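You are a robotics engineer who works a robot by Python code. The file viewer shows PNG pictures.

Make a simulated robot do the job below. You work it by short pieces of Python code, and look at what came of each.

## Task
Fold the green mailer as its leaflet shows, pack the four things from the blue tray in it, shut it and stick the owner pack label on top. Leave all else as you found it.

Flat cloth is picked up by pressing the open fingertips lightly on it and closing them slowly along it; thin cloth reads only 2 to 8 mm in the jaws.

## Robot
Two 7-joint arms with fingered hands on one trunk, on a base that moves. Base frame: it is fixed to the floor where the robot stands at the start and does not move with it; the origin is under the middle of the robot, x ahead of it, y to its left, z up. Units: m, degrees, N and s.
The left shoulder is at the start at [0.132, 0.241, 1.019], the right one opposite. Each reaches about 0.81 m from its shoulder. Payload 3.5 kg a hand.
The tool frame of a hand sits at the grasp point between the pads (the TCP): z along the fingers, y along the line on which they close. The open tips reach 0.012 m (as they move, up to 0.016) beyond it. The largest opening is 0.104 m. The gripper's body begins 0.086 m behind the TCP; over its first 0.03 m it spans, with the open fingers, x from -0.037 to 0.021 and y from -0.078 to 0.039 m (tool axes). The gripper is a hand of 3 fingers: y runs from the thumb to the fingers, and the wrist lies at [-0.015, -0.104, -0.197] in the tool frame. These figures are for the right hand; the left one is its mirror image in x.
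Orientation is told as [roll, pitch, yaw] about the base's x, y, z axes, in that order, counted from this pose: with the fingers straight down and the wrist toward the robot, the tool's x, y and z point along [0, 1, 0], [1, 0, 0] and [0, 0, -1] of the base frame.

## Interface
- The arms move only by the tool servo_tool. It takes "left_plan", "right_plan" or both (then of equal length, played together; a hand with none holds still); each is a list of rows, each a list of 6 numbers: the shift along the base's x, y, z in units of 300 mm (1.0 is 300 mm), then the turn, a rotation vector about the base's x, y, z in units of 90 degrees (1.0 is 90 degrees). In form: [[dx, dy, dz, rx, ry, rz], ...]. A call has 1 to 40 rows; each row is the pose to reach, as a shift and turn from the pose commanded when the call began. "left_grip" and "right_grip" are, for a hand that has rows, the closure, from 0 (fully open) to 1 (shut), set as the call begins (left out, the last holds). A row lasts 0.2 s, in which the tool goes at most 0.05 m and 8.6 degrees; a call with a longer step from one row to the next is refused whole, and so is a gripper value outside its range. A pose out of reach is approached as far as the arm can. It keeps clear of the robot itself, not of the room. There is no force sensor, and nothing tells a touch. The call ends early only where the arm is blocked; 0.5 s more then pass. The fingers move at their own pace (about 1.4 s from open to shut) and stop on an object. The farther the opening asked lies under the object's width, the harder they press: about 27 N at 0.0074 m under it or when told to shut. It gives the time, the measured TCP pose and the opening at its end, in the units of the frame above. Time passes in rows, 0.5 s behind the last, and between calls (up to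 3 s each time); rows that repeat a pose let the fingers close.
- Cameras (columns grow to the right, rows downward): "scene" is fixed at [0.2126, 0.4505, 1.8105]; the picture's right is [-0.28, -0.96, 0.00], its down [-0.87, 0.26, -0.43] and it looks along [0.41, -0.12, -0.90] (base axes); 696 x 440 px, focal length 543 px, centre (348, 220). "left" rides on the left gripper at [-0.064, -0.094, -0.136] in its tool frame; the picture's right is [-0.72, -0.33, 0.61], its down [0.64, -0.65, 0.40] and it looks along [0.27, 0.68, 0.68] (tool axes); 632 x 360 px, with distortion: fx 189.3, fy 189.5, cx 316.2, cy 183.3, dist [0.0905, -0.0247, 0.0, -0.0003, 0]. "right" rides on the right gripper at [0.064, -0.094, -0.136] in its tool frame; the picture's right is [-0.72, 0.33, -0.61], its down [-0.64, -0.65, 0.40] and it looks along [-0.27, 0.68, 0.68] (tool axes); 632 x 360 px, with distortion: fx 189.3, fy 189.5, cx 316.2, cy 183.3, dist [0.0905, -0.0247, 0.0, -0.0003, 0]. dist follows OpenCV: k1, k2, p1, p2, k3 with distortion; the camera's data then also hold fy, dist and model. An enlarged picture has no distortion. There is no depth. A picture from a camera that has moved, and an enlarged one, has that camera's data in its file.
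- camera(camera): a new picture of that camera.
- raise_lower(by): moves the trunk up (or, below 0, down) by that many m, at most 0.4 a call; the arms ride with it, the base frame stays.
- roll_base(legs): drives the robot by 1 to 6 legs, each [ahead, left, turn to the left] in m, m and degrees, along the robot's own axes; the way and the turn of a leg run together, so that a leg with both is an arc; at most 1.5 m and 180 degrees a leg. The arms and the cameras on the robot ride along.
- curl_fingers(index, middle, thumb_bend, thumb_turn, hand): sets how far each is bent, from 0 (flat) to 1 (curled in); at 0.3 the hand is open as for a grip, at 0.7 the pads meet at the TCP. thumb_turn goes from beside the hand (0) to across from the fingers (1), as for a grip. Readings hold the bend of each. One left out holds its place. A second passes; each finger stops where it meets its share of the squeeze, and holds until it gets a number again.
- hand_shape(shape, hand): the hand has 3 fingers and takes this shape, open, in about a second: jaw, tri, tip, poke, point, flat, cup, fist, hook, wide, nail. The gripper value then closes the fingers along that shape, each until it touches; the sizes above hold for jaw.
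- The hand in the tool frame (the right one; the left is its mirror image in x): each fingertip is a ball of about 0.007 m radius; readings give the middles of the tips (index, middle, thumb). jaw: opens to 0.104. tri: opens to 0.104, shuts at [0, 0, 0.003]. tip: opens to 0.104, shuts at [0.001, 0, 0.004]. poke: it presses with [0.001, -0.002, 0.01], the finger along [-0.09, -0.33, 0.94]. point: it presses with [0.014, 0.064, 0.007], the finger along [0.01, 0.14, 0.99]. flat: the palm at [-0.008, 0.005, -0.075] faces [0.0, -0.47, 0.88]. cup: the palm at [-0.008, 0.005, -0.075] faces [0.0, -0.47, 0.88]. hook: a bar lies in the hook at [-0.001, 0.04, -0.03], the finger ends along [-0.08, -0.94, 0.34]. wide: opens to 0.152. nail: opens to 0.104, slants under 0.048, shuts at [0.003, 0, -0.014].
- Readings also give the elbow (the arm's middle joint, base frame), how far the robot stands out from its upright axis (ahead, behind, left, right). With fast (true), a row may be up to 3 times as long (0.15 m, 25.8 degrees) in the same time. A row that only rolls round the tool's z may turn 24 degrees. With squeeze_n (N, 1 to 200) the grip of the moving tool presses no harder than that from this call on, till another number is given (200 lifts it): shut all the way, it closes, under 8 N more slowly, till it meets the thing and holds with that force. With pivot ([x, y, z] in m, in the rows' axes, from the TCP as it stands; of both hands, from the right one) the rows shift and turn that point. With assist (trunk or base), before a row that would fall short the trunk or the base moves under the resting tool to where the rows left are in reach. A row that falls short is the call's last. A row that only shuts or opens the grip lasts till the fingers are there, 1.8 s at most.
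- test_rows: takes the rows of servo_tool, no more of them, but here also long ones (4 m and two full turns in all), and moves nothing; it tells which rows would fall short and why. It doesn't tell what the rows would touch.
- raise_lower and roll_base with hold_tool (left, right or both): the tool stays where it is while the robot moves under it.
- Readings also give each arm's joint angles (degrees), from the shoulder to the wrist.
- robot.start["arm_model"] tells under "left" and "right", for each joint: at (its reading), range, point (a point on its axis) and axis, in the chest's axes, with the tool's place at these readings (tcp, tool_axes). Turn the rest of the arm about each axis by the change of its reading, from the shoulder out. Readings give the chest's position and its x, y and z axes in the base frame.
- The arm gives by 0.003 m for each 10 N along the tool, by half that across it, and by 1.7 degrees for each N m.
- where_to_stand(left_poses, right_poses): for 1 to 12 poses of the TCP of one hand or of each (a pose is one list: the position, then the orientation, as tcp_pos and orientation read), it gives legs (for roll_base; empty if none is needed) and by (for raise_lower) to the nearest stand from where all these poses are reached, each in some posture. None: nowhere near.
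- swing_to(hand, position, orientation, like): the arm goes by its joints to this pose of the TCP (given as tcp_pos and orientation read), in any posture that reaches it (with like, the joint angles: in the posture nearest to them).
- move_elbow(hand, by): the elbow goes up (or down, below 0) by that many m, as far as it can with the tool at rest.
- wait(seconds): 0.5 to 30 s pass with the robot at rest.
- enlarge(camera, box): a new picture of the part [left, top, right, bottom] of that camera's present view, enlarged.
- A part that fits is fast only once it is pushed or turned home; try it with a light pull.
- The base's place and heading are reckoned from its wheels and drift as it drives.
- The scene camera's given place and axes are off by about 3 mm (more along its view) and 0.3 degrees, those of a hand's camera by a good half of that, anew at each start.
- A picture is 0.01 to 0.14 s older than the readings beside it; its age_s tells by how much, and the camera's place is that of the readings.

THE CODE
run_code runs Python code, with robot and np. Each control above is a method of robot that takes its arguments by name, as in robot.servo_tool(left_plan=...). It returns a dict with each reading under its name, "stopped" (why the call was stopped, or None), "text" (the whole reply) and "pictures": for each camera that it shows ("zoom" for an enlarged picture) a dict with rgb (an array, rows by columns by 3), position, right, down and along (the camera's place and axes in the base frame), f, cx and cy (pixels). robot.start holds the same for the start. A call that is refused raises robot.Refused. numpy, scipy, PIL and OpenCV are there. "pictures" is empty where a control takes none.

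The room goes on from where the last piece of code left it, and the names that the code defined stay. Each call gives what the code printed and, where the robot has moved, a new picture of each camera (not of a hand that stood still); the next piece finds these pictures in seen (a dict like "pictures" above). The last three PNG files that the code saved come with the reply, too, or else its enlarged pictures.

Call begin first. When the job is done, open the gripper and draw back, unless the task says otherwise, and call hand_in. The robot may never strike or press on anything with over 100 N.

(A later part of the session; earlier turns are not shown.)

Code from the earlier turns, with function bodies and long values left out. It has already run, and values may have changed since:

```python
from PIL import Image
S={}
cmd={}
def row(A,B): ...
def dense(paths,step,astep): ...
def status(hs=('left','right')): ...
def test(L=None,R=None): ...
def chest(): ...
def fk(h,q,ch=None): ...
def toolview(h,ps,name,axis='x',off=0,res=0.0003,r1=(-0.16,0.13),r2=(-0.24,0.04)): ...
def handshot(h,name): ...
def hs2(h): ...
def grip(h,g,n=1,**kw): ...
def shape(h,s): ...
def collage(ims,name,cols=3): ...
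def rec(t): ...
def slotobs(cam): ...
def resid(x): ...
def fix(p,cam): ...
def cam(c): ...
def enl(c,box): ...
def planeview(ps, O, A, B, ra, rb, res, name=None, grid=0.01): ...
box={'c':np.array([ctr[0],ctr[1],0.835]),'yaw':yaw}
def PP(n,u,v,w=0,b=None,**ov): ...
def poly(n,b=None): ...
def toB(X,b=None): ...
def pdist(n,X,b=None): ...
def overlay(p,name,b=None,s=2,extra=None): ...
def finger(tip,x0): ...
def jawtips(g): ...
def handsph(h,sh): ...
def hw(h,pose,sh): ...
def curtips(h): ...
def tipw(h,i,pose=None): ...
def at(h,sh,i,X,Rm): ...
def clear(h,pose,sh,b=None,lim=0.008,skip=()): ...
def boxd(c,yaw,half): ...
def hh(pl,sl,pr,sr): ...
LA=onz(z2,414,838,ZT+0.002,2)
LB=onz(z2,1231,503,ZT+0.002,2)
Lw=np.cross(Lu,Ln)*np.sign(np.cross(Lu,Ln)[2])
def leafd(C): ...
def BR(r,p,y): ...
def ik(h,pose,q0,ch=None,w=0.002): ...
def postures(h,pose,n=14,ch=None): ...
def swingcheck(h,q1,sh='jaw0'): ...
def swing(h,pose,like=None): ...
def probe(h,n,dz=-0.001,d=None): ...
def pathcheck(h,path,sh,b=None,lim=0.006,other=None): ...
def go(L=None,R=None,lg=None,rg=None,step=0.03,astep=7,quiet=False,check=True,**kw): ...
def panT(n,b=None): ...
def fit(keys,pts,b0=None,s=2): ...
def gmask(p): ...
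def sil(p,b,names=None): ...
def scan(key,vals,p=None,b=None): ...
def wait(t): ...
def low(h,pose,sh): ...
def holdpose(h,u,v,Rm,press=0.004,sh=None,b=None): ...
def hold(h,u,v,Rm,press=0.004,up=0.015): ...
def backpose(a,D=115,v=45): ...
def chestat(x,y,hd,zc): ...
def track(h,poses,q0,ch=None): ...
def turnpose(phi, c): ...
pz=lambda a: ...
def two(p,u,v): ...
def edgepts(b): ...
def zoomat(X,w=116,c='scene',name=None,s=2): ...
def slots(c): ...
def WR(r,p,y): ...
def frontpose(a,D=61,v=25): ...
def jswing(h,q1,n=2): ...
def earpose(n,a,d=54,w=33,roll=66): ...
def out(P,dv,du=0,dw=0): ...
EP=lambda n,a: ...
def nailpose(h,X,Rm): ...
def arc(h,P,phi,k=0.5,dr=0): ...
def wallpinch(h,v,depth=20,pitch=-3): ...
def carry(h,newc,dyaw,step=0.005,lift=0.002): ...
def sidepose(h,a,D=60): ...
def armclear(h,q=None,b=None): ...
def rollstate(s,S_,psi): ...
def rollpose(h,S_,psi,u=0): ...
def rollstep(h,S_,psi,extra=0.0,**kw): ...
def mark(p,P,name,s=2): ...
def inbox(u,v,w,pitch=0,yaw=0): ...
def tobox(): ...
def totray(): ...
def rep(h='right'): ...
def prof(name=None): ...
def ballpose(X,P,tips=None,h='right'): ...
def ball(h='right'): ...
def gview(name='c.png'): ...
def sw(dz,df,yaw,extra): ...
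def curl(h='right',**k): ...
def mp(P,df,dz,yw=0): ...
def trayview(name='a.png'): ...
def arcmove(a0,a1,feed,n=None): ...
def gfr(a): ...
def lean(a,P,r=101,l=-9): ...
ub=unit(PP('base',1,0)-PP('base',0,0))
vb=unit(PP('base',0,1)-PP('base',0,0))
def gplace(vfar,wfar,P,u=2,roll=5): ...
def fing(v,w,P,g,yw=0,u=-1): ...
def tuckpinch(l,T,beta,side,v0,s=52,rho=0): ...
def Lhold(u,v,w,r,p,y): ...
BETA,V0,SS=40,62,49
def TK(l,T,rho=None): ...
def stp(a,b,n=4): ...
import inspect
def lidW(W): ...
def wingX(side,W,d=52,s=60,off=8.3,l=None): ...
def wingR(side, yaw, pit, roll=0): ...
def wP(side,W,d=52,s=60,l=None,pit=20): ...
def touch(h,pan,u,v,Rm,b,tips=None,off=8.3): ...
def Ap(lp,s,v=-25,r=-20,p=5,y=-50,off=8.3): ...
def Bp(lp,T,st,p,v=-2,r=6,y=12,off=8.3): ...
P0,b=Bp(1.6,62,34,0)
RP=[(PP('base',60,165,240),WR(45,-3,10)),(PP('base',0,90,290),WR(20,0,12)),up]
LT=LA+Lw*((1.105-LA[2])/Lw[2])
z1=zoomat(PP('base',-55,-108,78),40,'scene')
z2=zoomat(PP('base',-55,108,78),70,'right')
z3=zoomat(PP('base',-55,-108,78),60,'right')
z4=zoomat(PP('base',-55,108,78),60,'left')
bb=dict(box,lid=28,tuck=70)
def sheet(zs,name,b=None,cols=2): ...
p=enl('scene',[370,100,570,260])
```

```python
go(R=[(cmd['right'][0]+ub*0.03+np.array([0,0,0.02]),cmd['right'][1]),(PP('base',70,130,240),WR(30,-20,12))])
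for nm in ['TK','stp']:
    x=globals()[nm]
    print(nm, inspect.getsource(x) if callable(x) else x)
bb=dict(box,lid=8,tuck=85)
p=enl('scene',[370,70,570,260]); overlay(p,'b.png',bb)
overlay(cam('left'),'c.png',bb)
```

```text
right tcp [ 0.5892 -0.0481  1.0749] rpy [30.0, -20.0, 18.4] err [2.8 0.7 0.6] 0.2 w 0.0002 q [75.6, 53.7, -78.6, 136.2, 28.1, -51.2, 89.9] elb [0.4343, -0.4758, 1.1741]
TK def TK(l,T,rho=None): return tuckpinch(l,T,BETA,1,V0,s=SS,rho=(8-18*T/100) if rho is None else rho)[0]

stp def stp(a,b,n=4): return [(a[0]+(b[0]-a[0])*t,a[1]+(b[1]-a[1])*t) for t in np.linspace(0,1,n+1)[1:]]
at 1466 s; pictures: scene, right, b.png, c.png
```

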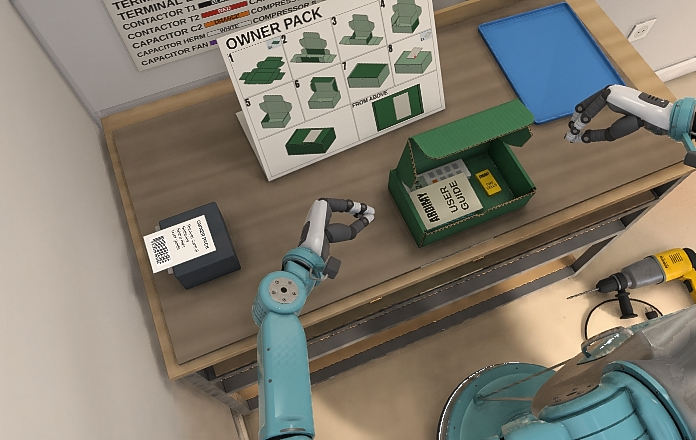

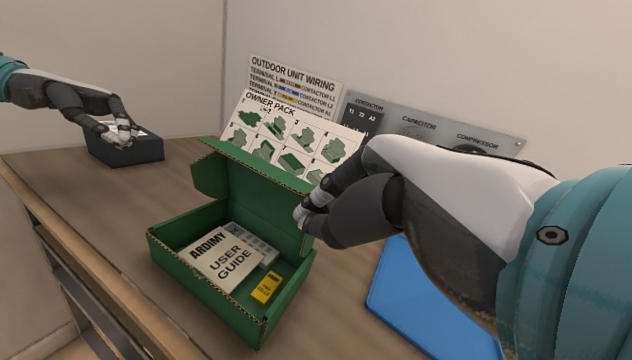

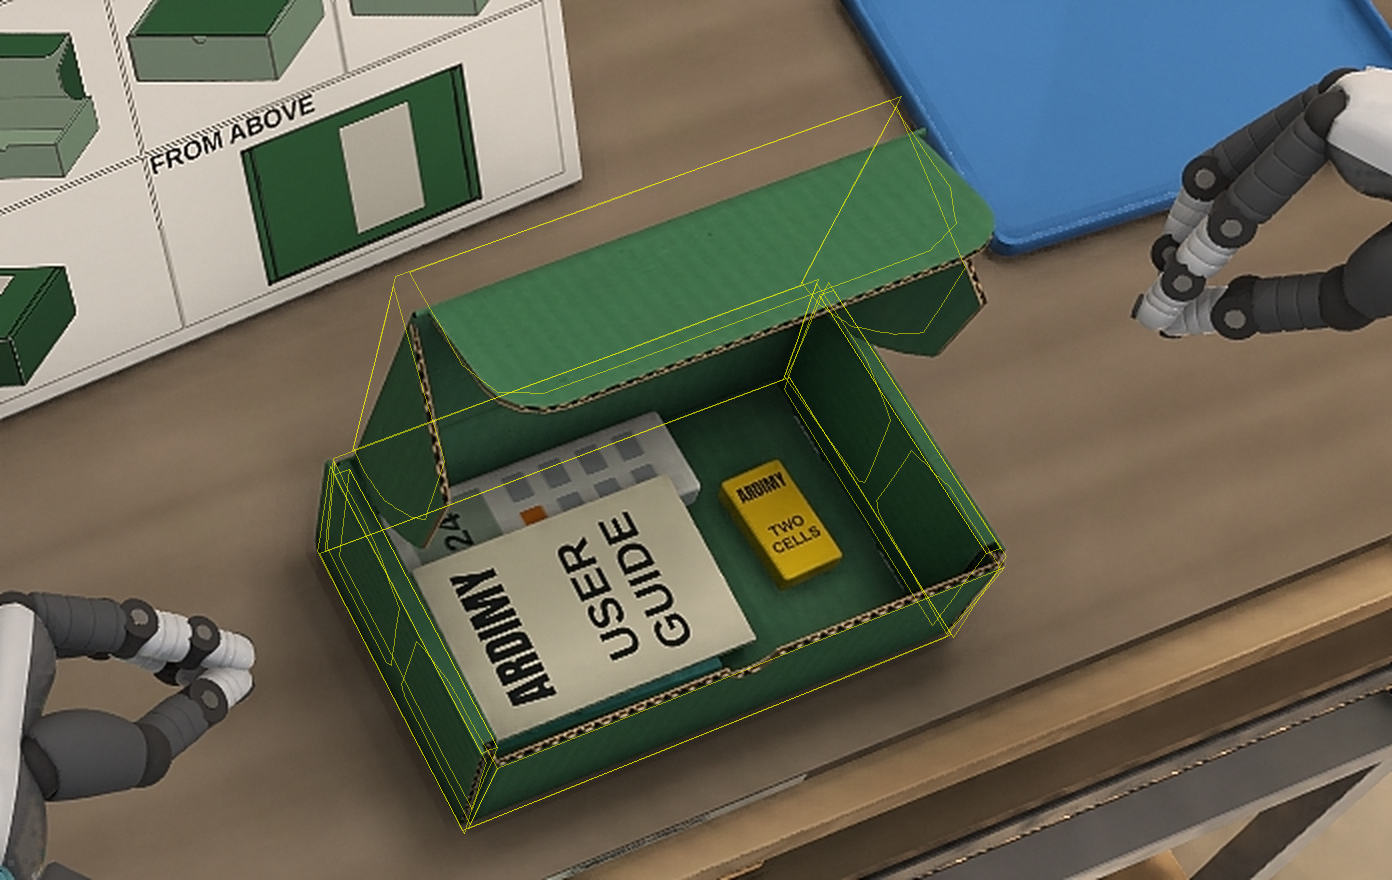

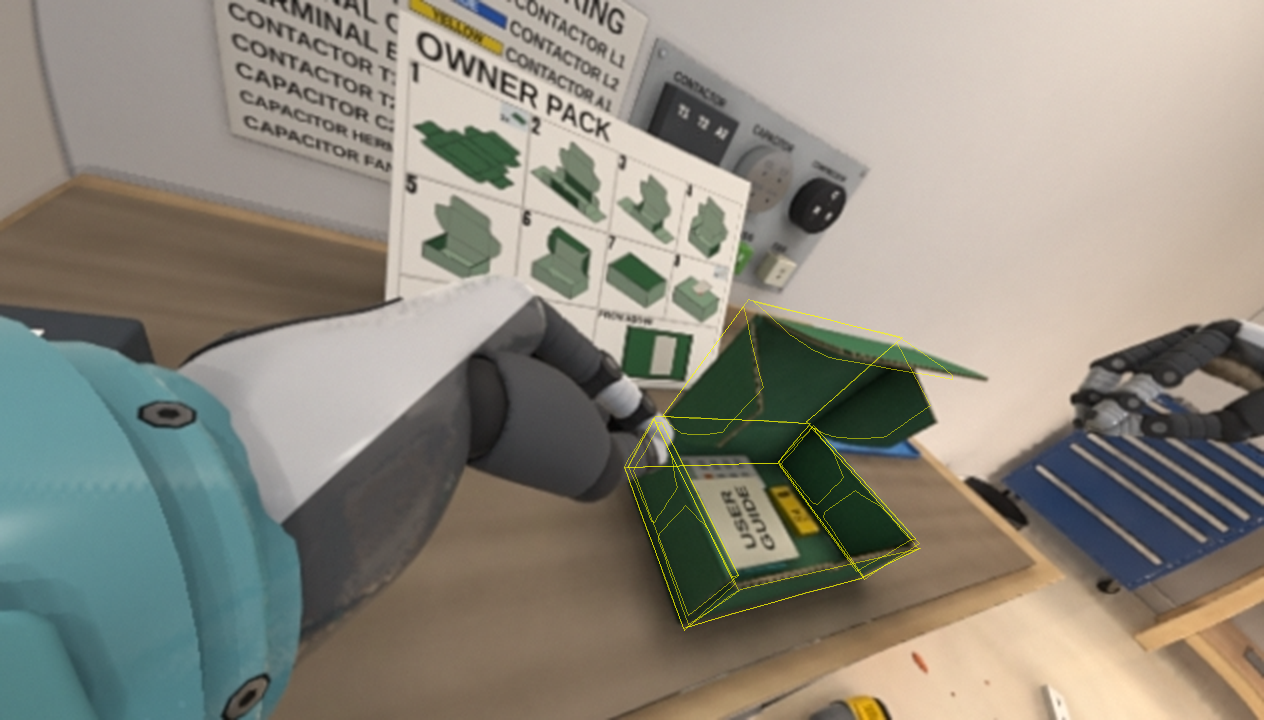

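```python
pl=cam('left'); pr=cam('right')
obs=[('lid',-285.5,-107,p,415,315),('lid',-285.5,107,p,925,130),('tuck',-352,-80,p,545,412),('tuck',-352,80,p,972,260),('Wm',-256,-170.5,p,446,503),('Wm',-206,-170.5,p,427,545),('Wp',-256,170.5,p,985,300),('Wp',-206,170.5,p,938,355),('lid',-285.5,-107,pl,757,313),('tuck',-352,80,pl,980,378)]
bf=fit(['lid','tuck','Wp','Wm'],obs,bb)
print(bf)
overlay(p,'b.png',bf); overlay(pl,'c.png',bf); overlay(pr,'a.png',bf)
print(BETA,V0,SS)
```

```text
{'lid': 14.5, 'tuck': 65.8, 'Wp': 82.2, 'Wm': 82.3} res [0.3 1.1 7.9 3.9 1.5 1.4 0.5 2.2 1.7 1.9]
{'c': array([0.642 , 0.088 , 0.8343]), 'yaw': np.float64(186.19748571565086), 'F': 86, 'B': 86.3, 'lid': np.float64(14.514378213971384), 'tuck': np.float64(65.7915213353508), 'eFp': 89, 'eBp': 89, 'Sp': 90, 'Tp': 90.0, 'Ip': 90.0, 'Wp': np.float64(82.23659909670047), 'eFm': 89, 'eBm': 89, 'Sm': 90, 'Tm': 90.0, 'Im': 90.0, 'Wm': np.float64(82.26340342497426)}
40 62 49
at 1466 s; pictures: b.png, c.png, a.png
```

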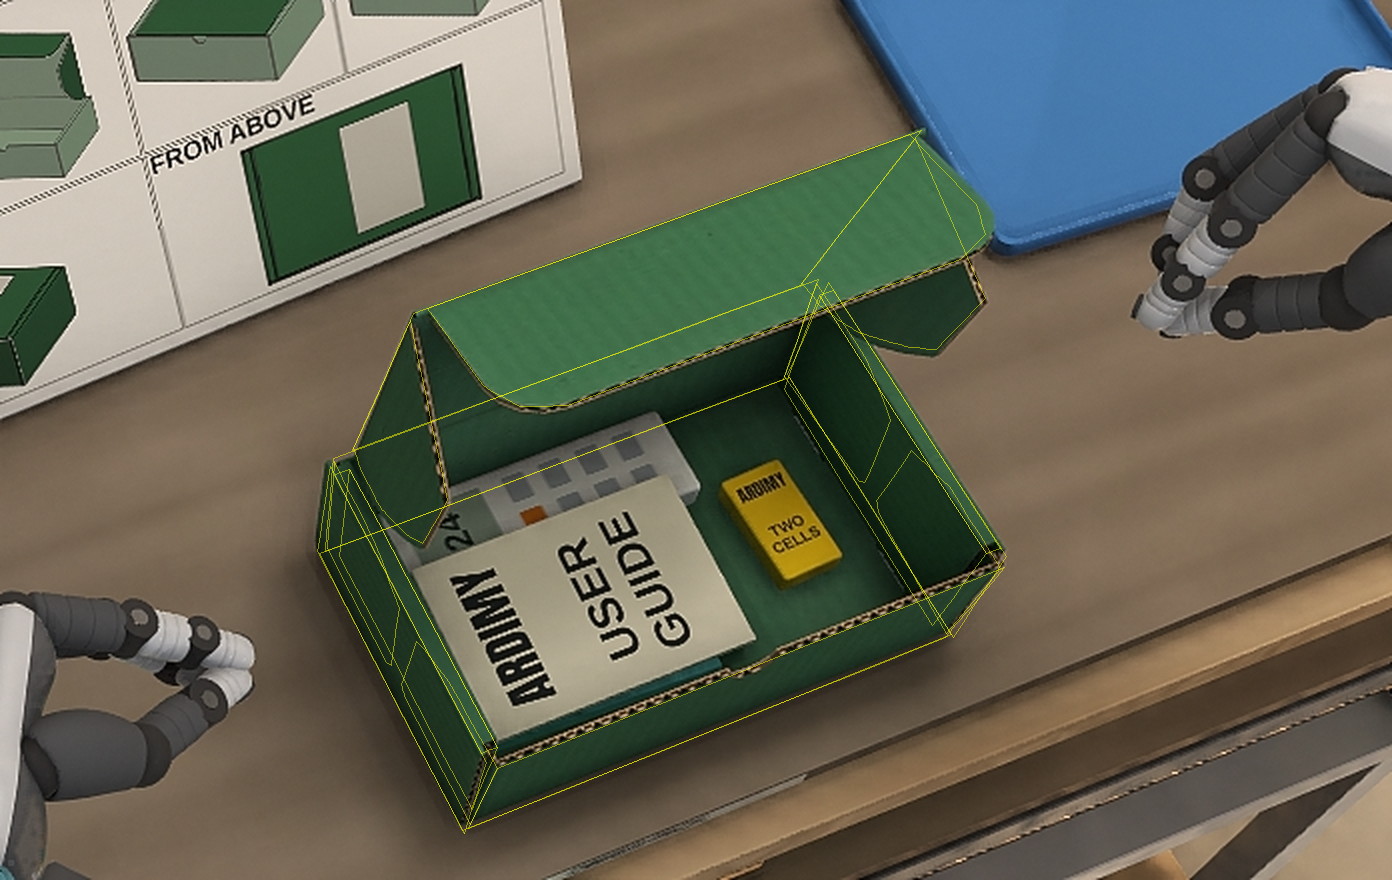

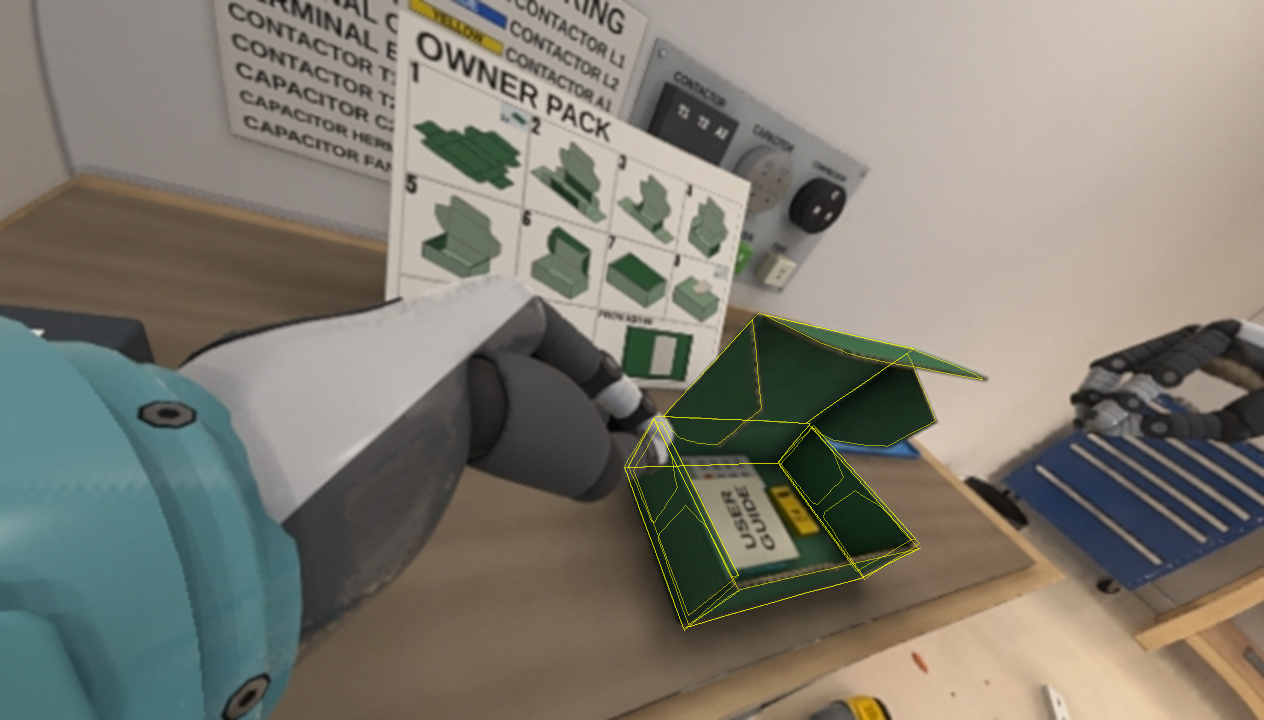

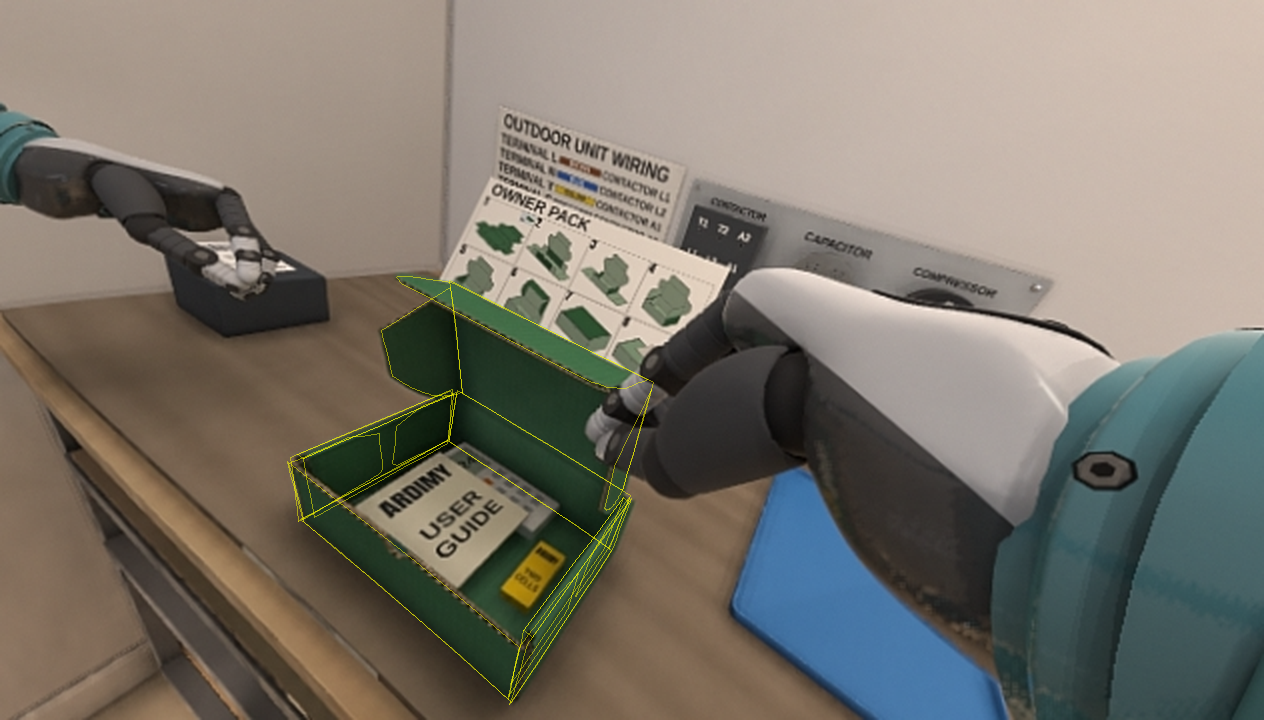

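```python
box.update(lid=14.5,tuck=66,Wp=82.2,Wm=82.2)
Ra=(PP('base',50,230,190),wingR('p',5,20)); La=(PP('base',50,-230,190),wingR('m',5,20))
pathcheck('right',[Ra],'jaw1',lim=0.02); pathcheck('left',[La],'jaw1',lim=0.02)
go(L=La,R=Ra)
grip('right',0.2); grip('left',0.2)
shape('right','point'); shape('left','point')
print(S['left_fingertips'],S['right_fingertips'])
def w2(side,W,d=48,s=70,l=14.5):
    h='right' if side=='p' else 'left'
    return at(h,'point',0,wingX(side,W,d,s,l=l)[0],wingR(side,np.interp(W,[60,126],[5,15]),20))
for sd,h in (('p','right'),('m','left')):
    pathcheck(h,[w2(sd,60)],'point',lim=0.015)
    print(clear(h,w2(sd,126),'point',dict(box,Wp=126,Wm=126),0.012))
    print(test(**{h[0].upper():[w2(sd,W) for W in (60,90,126)]}))
go(L=w2('m',62),R=w2('p',62))
print(toB(tipw('left',0)),toB(tipw('right',0)),toB(wingX('p',62,48,70,l=14.5)[0]))
```

```text
right clear: {} 
left clear: {} 
left tcp [0.5688 0.3103 1.024 ] rpy [-70.3, -0.1, 11.3] err [ 1.3 -1.  -0.3] 0.3 w 0.0 q [-4.2, 69.7, -3.4, 102.9, 141.1, -32.4, -3.1] elb [0.1557, 0.4875, 1.1259]
right tcp [ 0.6204 -0.1458  1.0237] rpy [70.0, 0.2, 1.5] err [ 3.3  0.3 -0.6] 0.4 w 0.0002 q [51.6, 71.3, -71.9, 118.5, 33.7, -1.6, 110.6] elb [0.3414, -0.5383, 1.1572]
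[[-0.0137, 0.0647, -0.0005], [0.0092, -0.0069, -0.055], [-0.0187, 0.0342, -0.0283]] [[0.014, 0.063, -0.0007], [-0.0106, -0.0076, -0.0569], [0.0178, 0.0311, -0.0276]]
right clear: {} 
{('Wp', 'idxT'): 0, ('Wp', 'idx'): 6}
every row is in reach
right fingertips at the last pose, as now bent (base frame): [[0.675, 0.004, 0.969], [0.596, -0.046, 0.966], [0.64, -0.014, 0.982]]
left clear: {} 
{('Wm', 'idxT'): 0, ('Wm', 'idx'): 6}
every row is in reach
left fingertips at the last pose, as now bent (base frame): [[0.658, 0.177, 0.969], [0.57, 0.206, 0.966], [0.621, 0.188, 0.983]]
left tcp [0.5933 0.2188 0.9579] rpy [-70.1, -0.1, 11.2] err [ 1.9 -0.5  1.5] 0.3 w 0.0 q [12.1, 58.5, -27.6, 103.6, 124.5, -20.0, 3.2] elb [0.1903, 0.4621, 1.0725]
right tcp [ 0.6236 -0.0523  0.958 ] rpy [70.1, 0.2, 1.0] err [ 2.9 -1.2  1.6] 0.2 w 0.0 q [35.6, 48.4, -59.9, 110.3, 18.1, -12.4, 110.1] elb [0.363, -0.4694, 1.0562]
[ -29.0628 -135.9789  137.3785] [-29.7206 139.1147 136.8823] [-25.8232 136.8631 134.8956]
at 1475 s; pictures: scene, right, left
```

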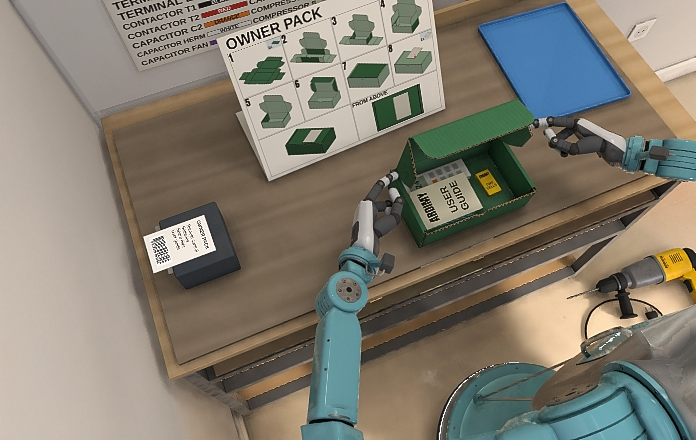

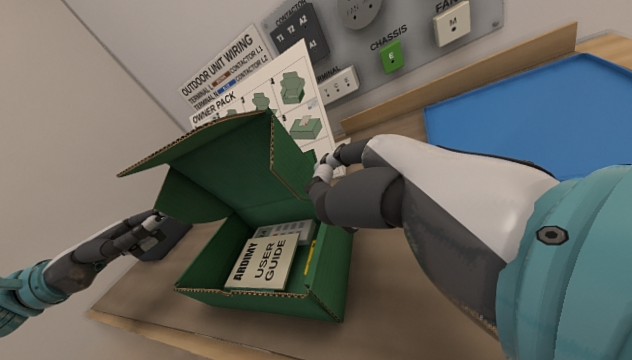

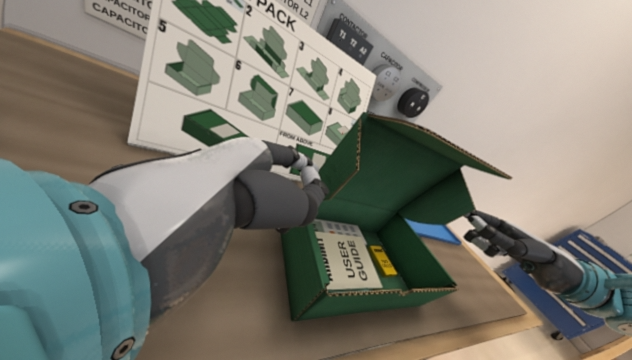

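```python
sh_=ub*0.003-vb*0.0013
def w3(sd,W,**k):
    P=w2(sd,W,**k); return (P[0]+sh_,P[1])
Ws=[80,90,100,112]
go(L=[w3('m',W) for W in Ws],R=[w3('p',W) for W in Ws],step=0.006)
print(toB(tipw('left',0)),toB(tipw('right',0)))
bb=dict(box,Wp=112,Wm=112)
p=enl('scene',[370,70,570,260]); overlay(p,'b.png',bb)
overlay(cam('left'),'c.png',bb); overlay(cam('right'),'a.png',bb)
```

```text
left tcp [0.588  0.1713 0.9543] rpy [-70.2, 0.1, 19.1] err [ 2.8 -0.  -0.4] 0.2 w 0.0 q [34.3, 66.5, -65.4, 115.1, 127.6, 11.8, 8.5] elb [0.226, 0.4798, 1.1157]
right tcp [ 0.6062 -0.0041  0.9552] rpy [69.8, 0.1, -6.7] err [ 2.1 -1.1  0.5] 0.2 w 0.0959 q [22.1, 34.0, -48.7, 115.4, 2.8, -28.7, 110.7] elb [0.3263, -0.416, 0.9933]
[-18.0115 -98.0642 133.5663] [-16.8321  97.6923 134.1706]
at 1478 s; pictures: scene, right, left, b.png, c.png, a.png
```

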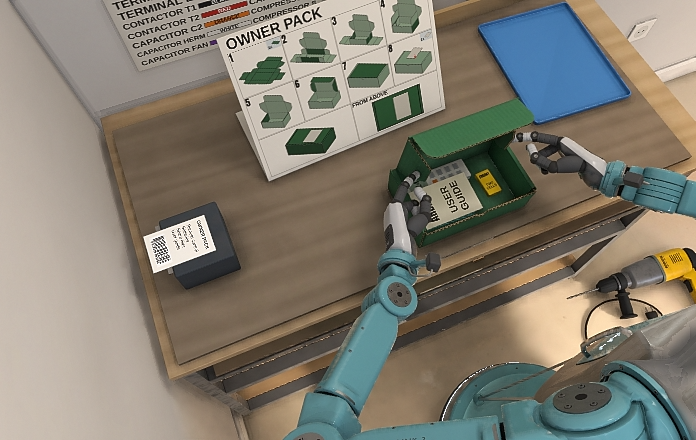

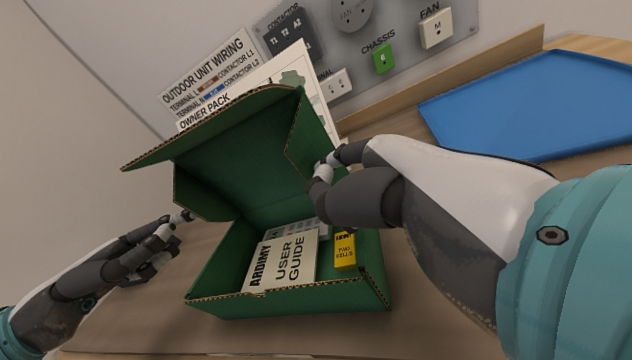

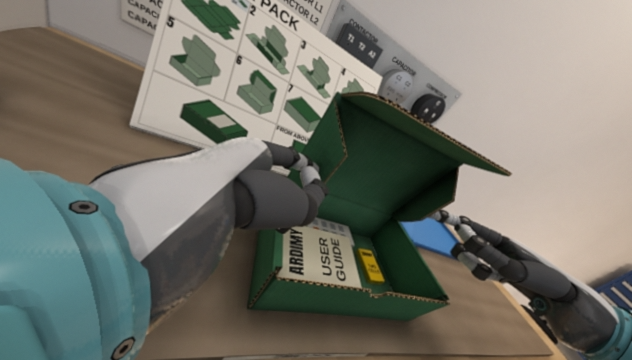

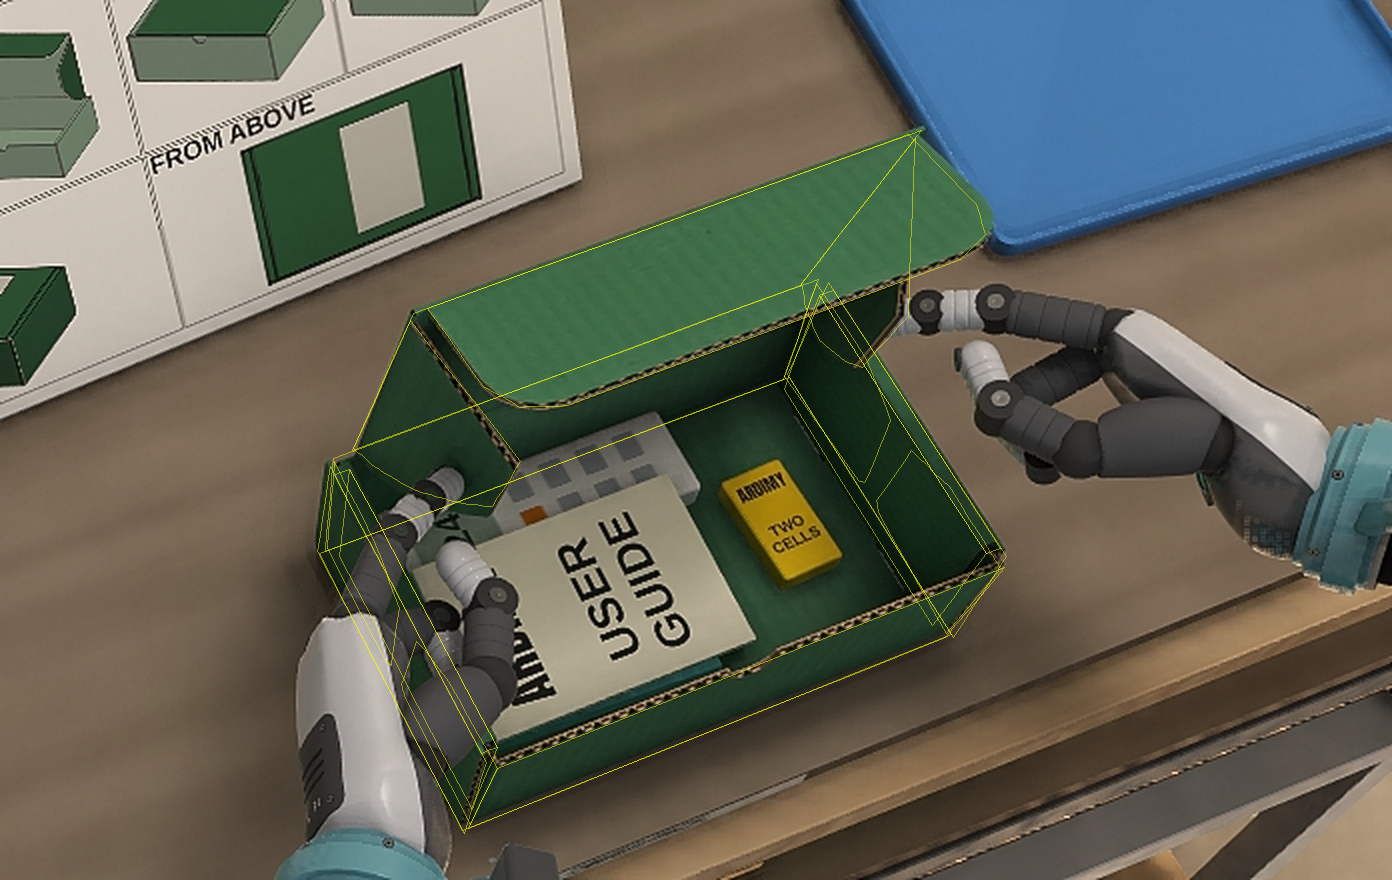

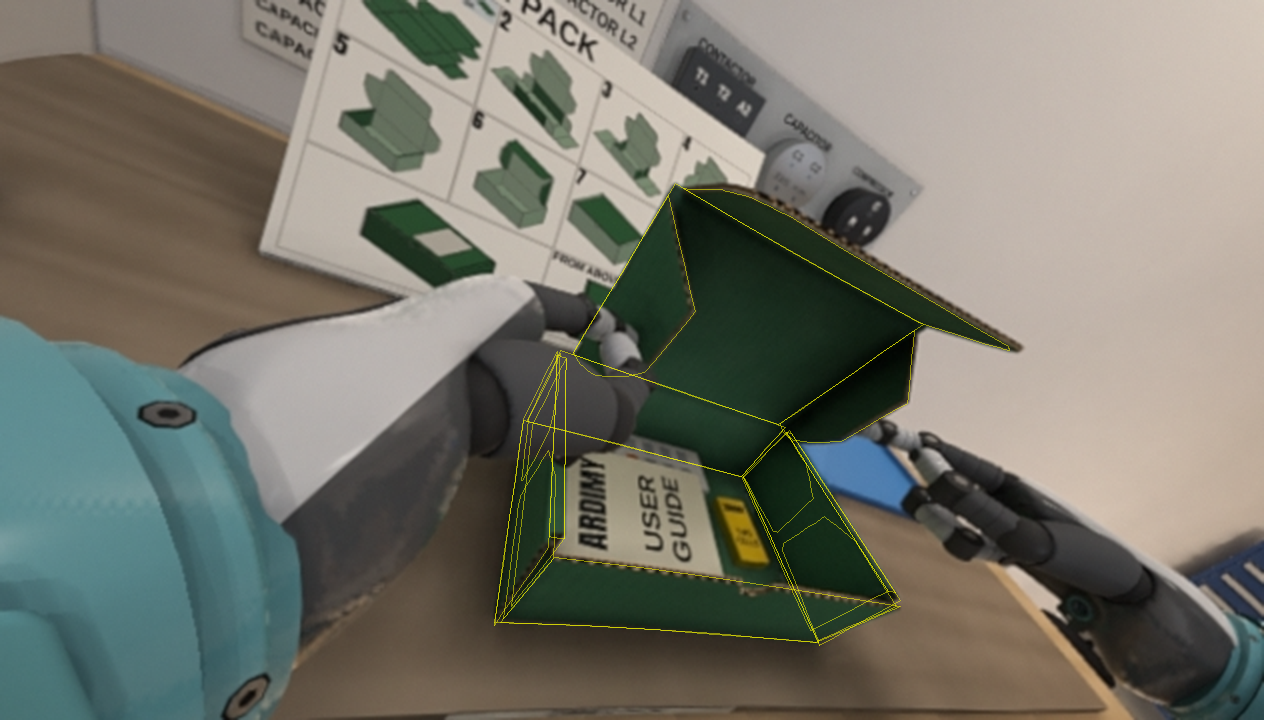

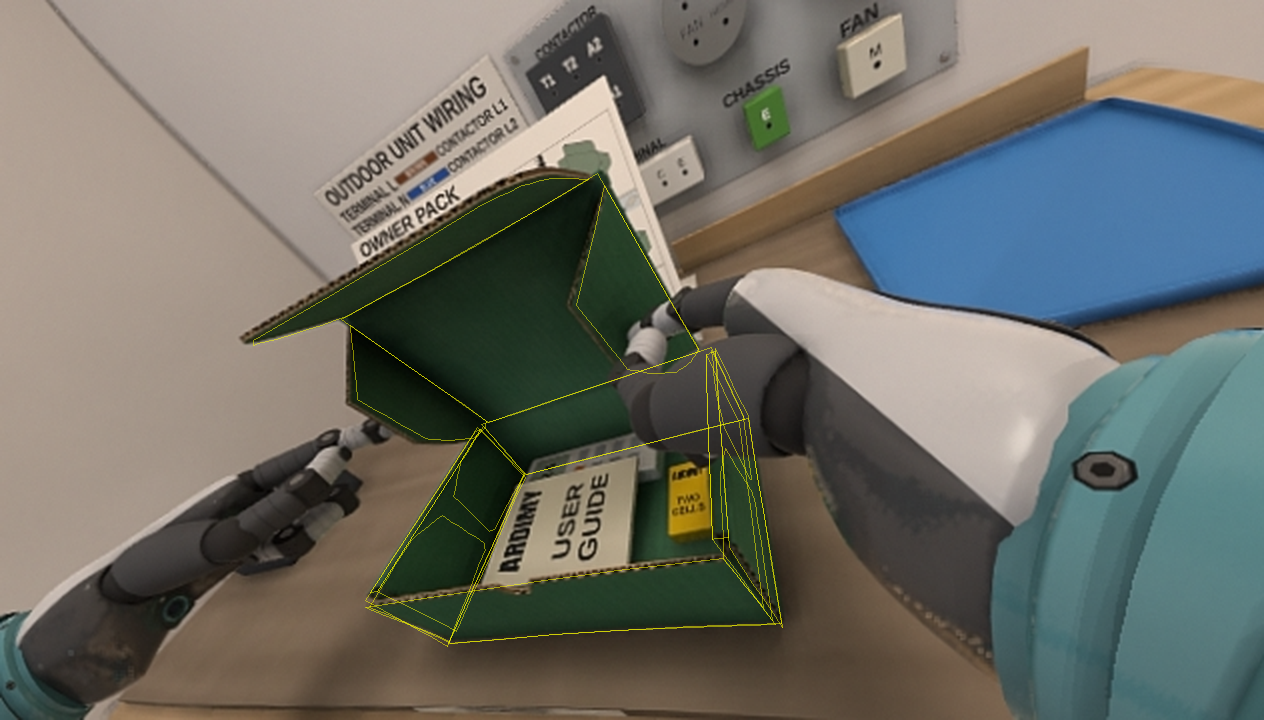

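```python
Ws=[120,127]
go(L=[w3('m',W) for W in Ws],R=[w3('p',W) for W in Ws],step=0.006)
wait(8)
overlay(enl('scene',[370,70,570,260]),'a.png',dict(box,Wp=127,Wm=127))
Ws=[115,100,85,70]
go(L=[w3('m',W) for W in Ws],R=[w3('p',W) for W in Ws],step=0.008)
wait(15)
bb=dict(box,Wp=95,Wm=95)
p=enl('scene',[370,70,570,260]); overlay(p,'b.png',bb)
pl=cam('left'); pr=cam('right'); sheet([pl,pr],'c.png',bb)
```

```text
left tcp [0.5927 0.158  0.9556] rpy [-70.3, 0.0, 21.1] err [1.4 0.3 0.1] 0.3 w 0.0961 q [39.4, 64.8, -71.8, 116.4, 134.7, 17.7, 2.3] elb [0.2362, 0.4747, 1.1135]
right tcp [0.6107 0.0107 0.9567] rpy [70.0, 0.1, -8.9] err [ 3.6 -0.9  1.2] 0.1 w 0.0959 q [20.9, 29.5, -47.6, 114.8, -0.6, -31.7, 110.6] elb [0.3233, -0.3945, 0.9803]
left tcp [0.5874 0.2148 0.955 ] rpy [-70.0, 0.1, 12.8] err [ 2.1  1.8 -0.7] 0.1 w 0.0961 q [9.4, 58.6, -26.6, 106.7, 118.5, -16.8, 8.9] elb [0.1835, 0.4587, 1.0697]
right tcp [ 0.6162 -0.0458  0.9556] rpy [69.8, 0.0, 0.0] err [ 3.  -2.2 -0.1] 0.4 w 0.0959 q [31.8, 46.6, -56.5, 112.5, 15.2, -15.9, 110.3] elb [0.3535, -0.4639, 1.0429]
at 1504 s; pictures: scene, right, left, a.png, b.png, c.png
```

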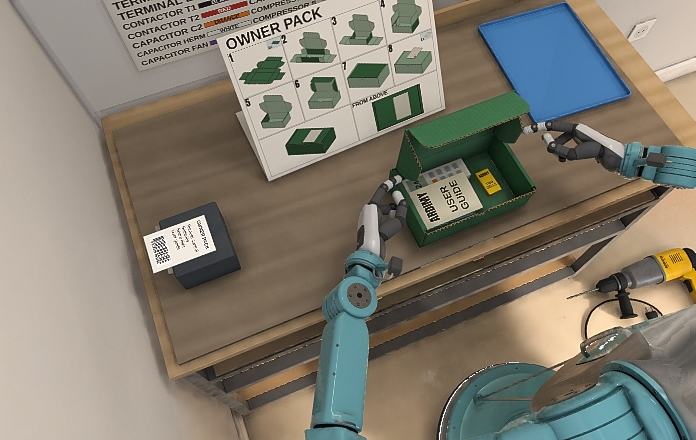

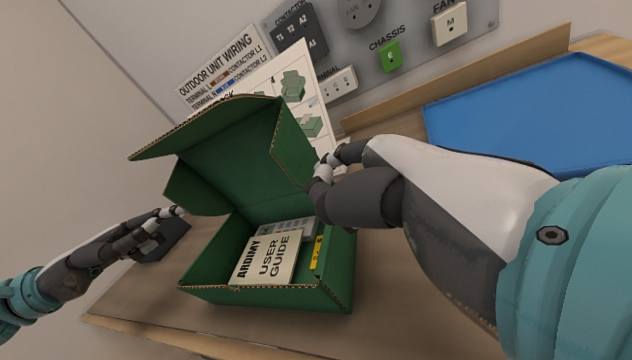

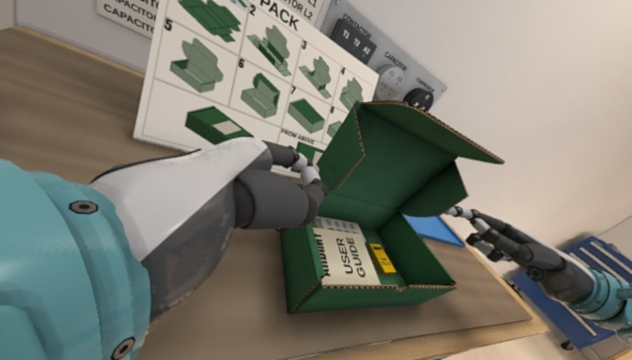

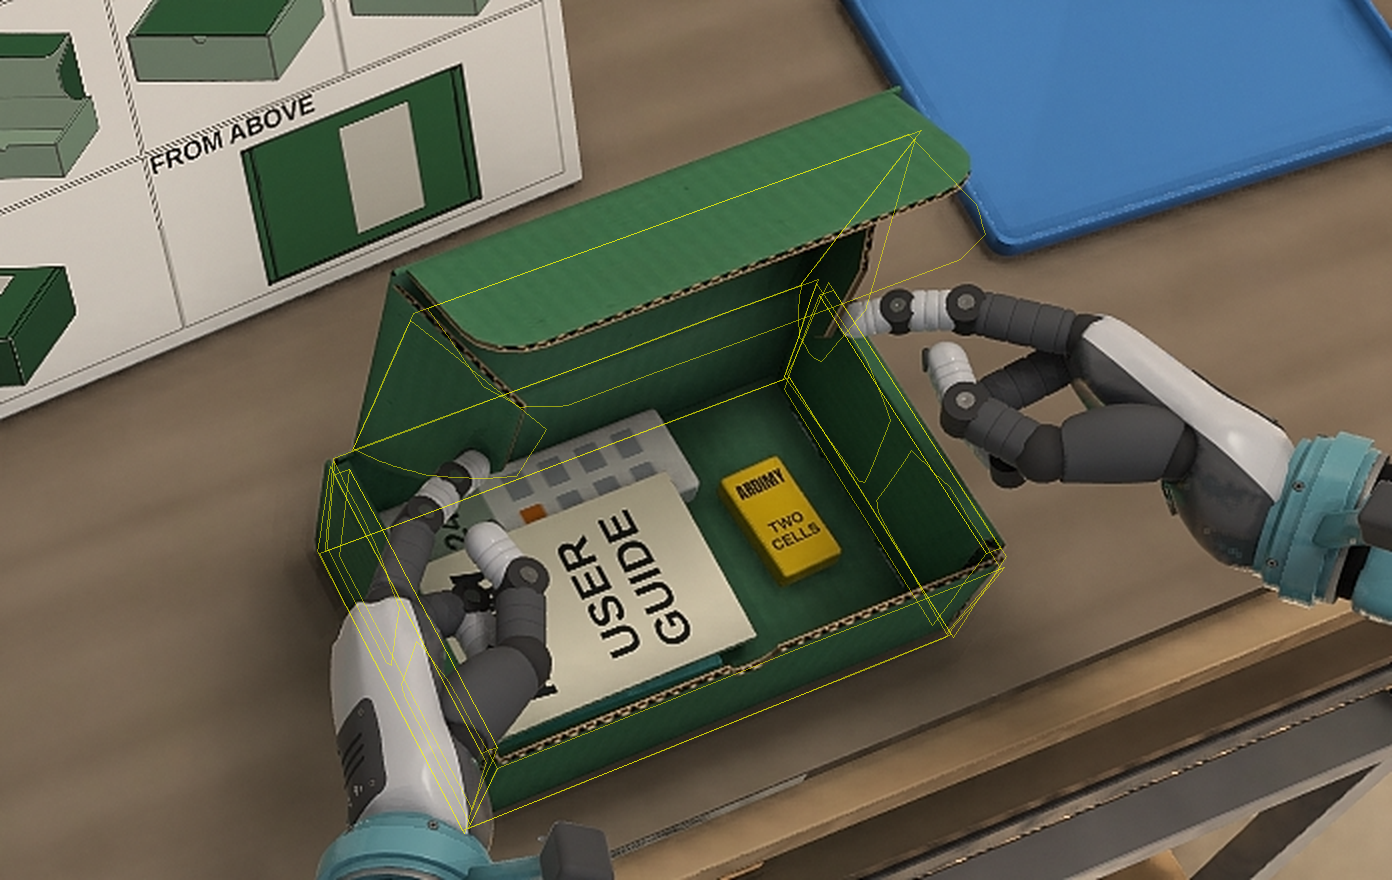

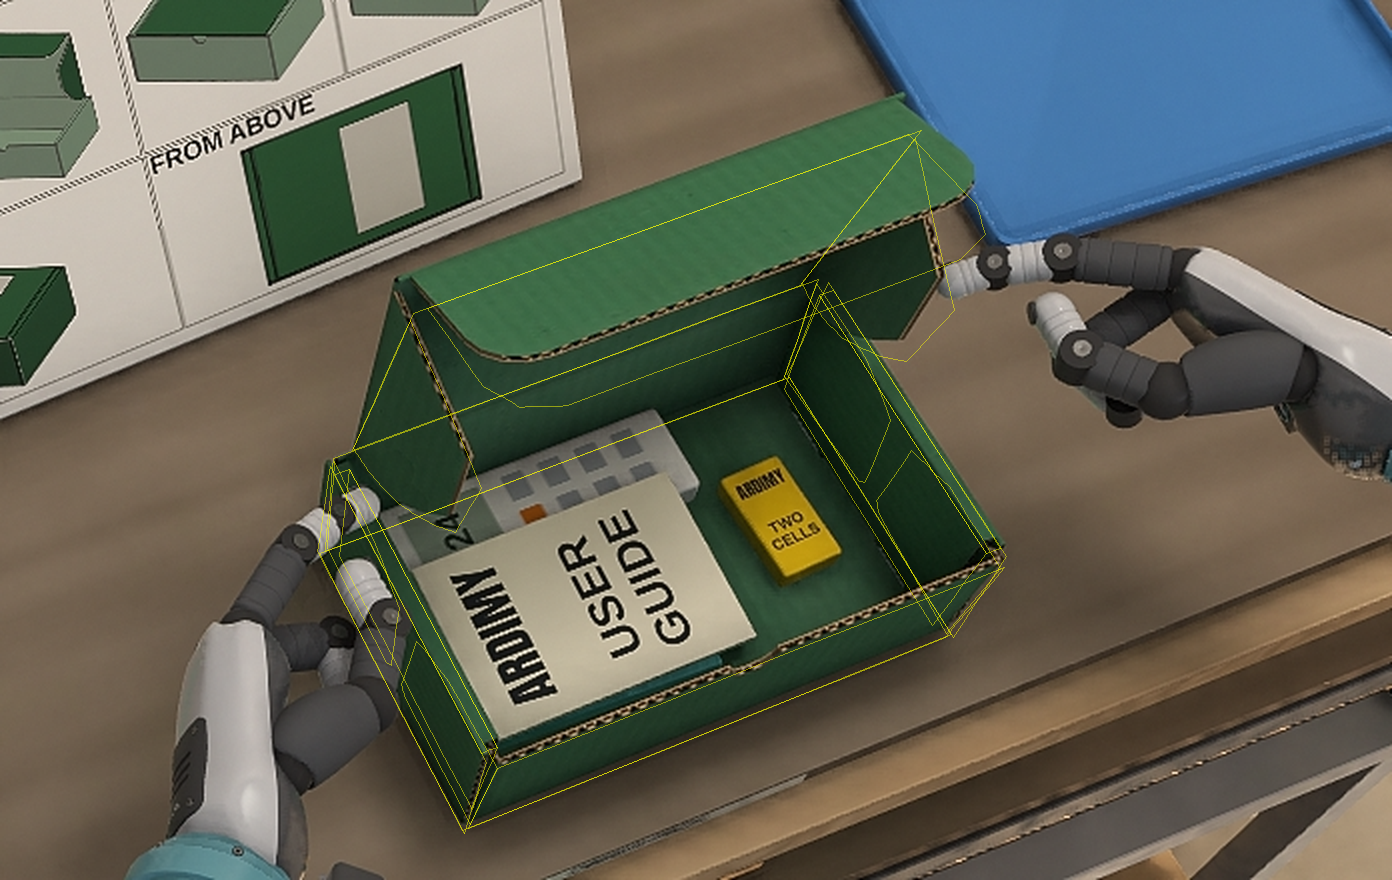

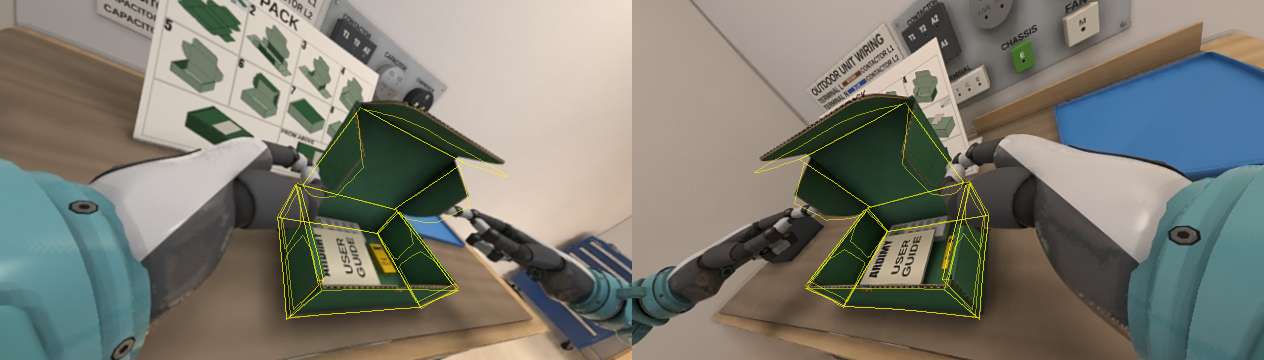

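```python
obs=[('lid',-285.5,-107,p,398,278),('lid',-285.5,107,p,903,95),('tuck',-352,-80,p,515,360),('Wm',-256,-170.5,p,470,458),('Wp',-256,170.5,p,941,280),('Wp',-206,170.5,p,903,338)]
bf=fit(['lid','tuck','Wp','Wm'],obs,dict(bb,lid=8))
overlay(p,'b.png',bf); overlay(pl,'c.png',bf); overlay(pr,'a.png',bf)
```

```text
{'lid': 7.7, 'tuck': 69.8, 'Wp': 95.8, 'Wm': 93.2} res [ 1.1  0.5 11.2  2.7  2.3  0.9]
at 1504 s; pictures: b.png, c.png, a.png
```

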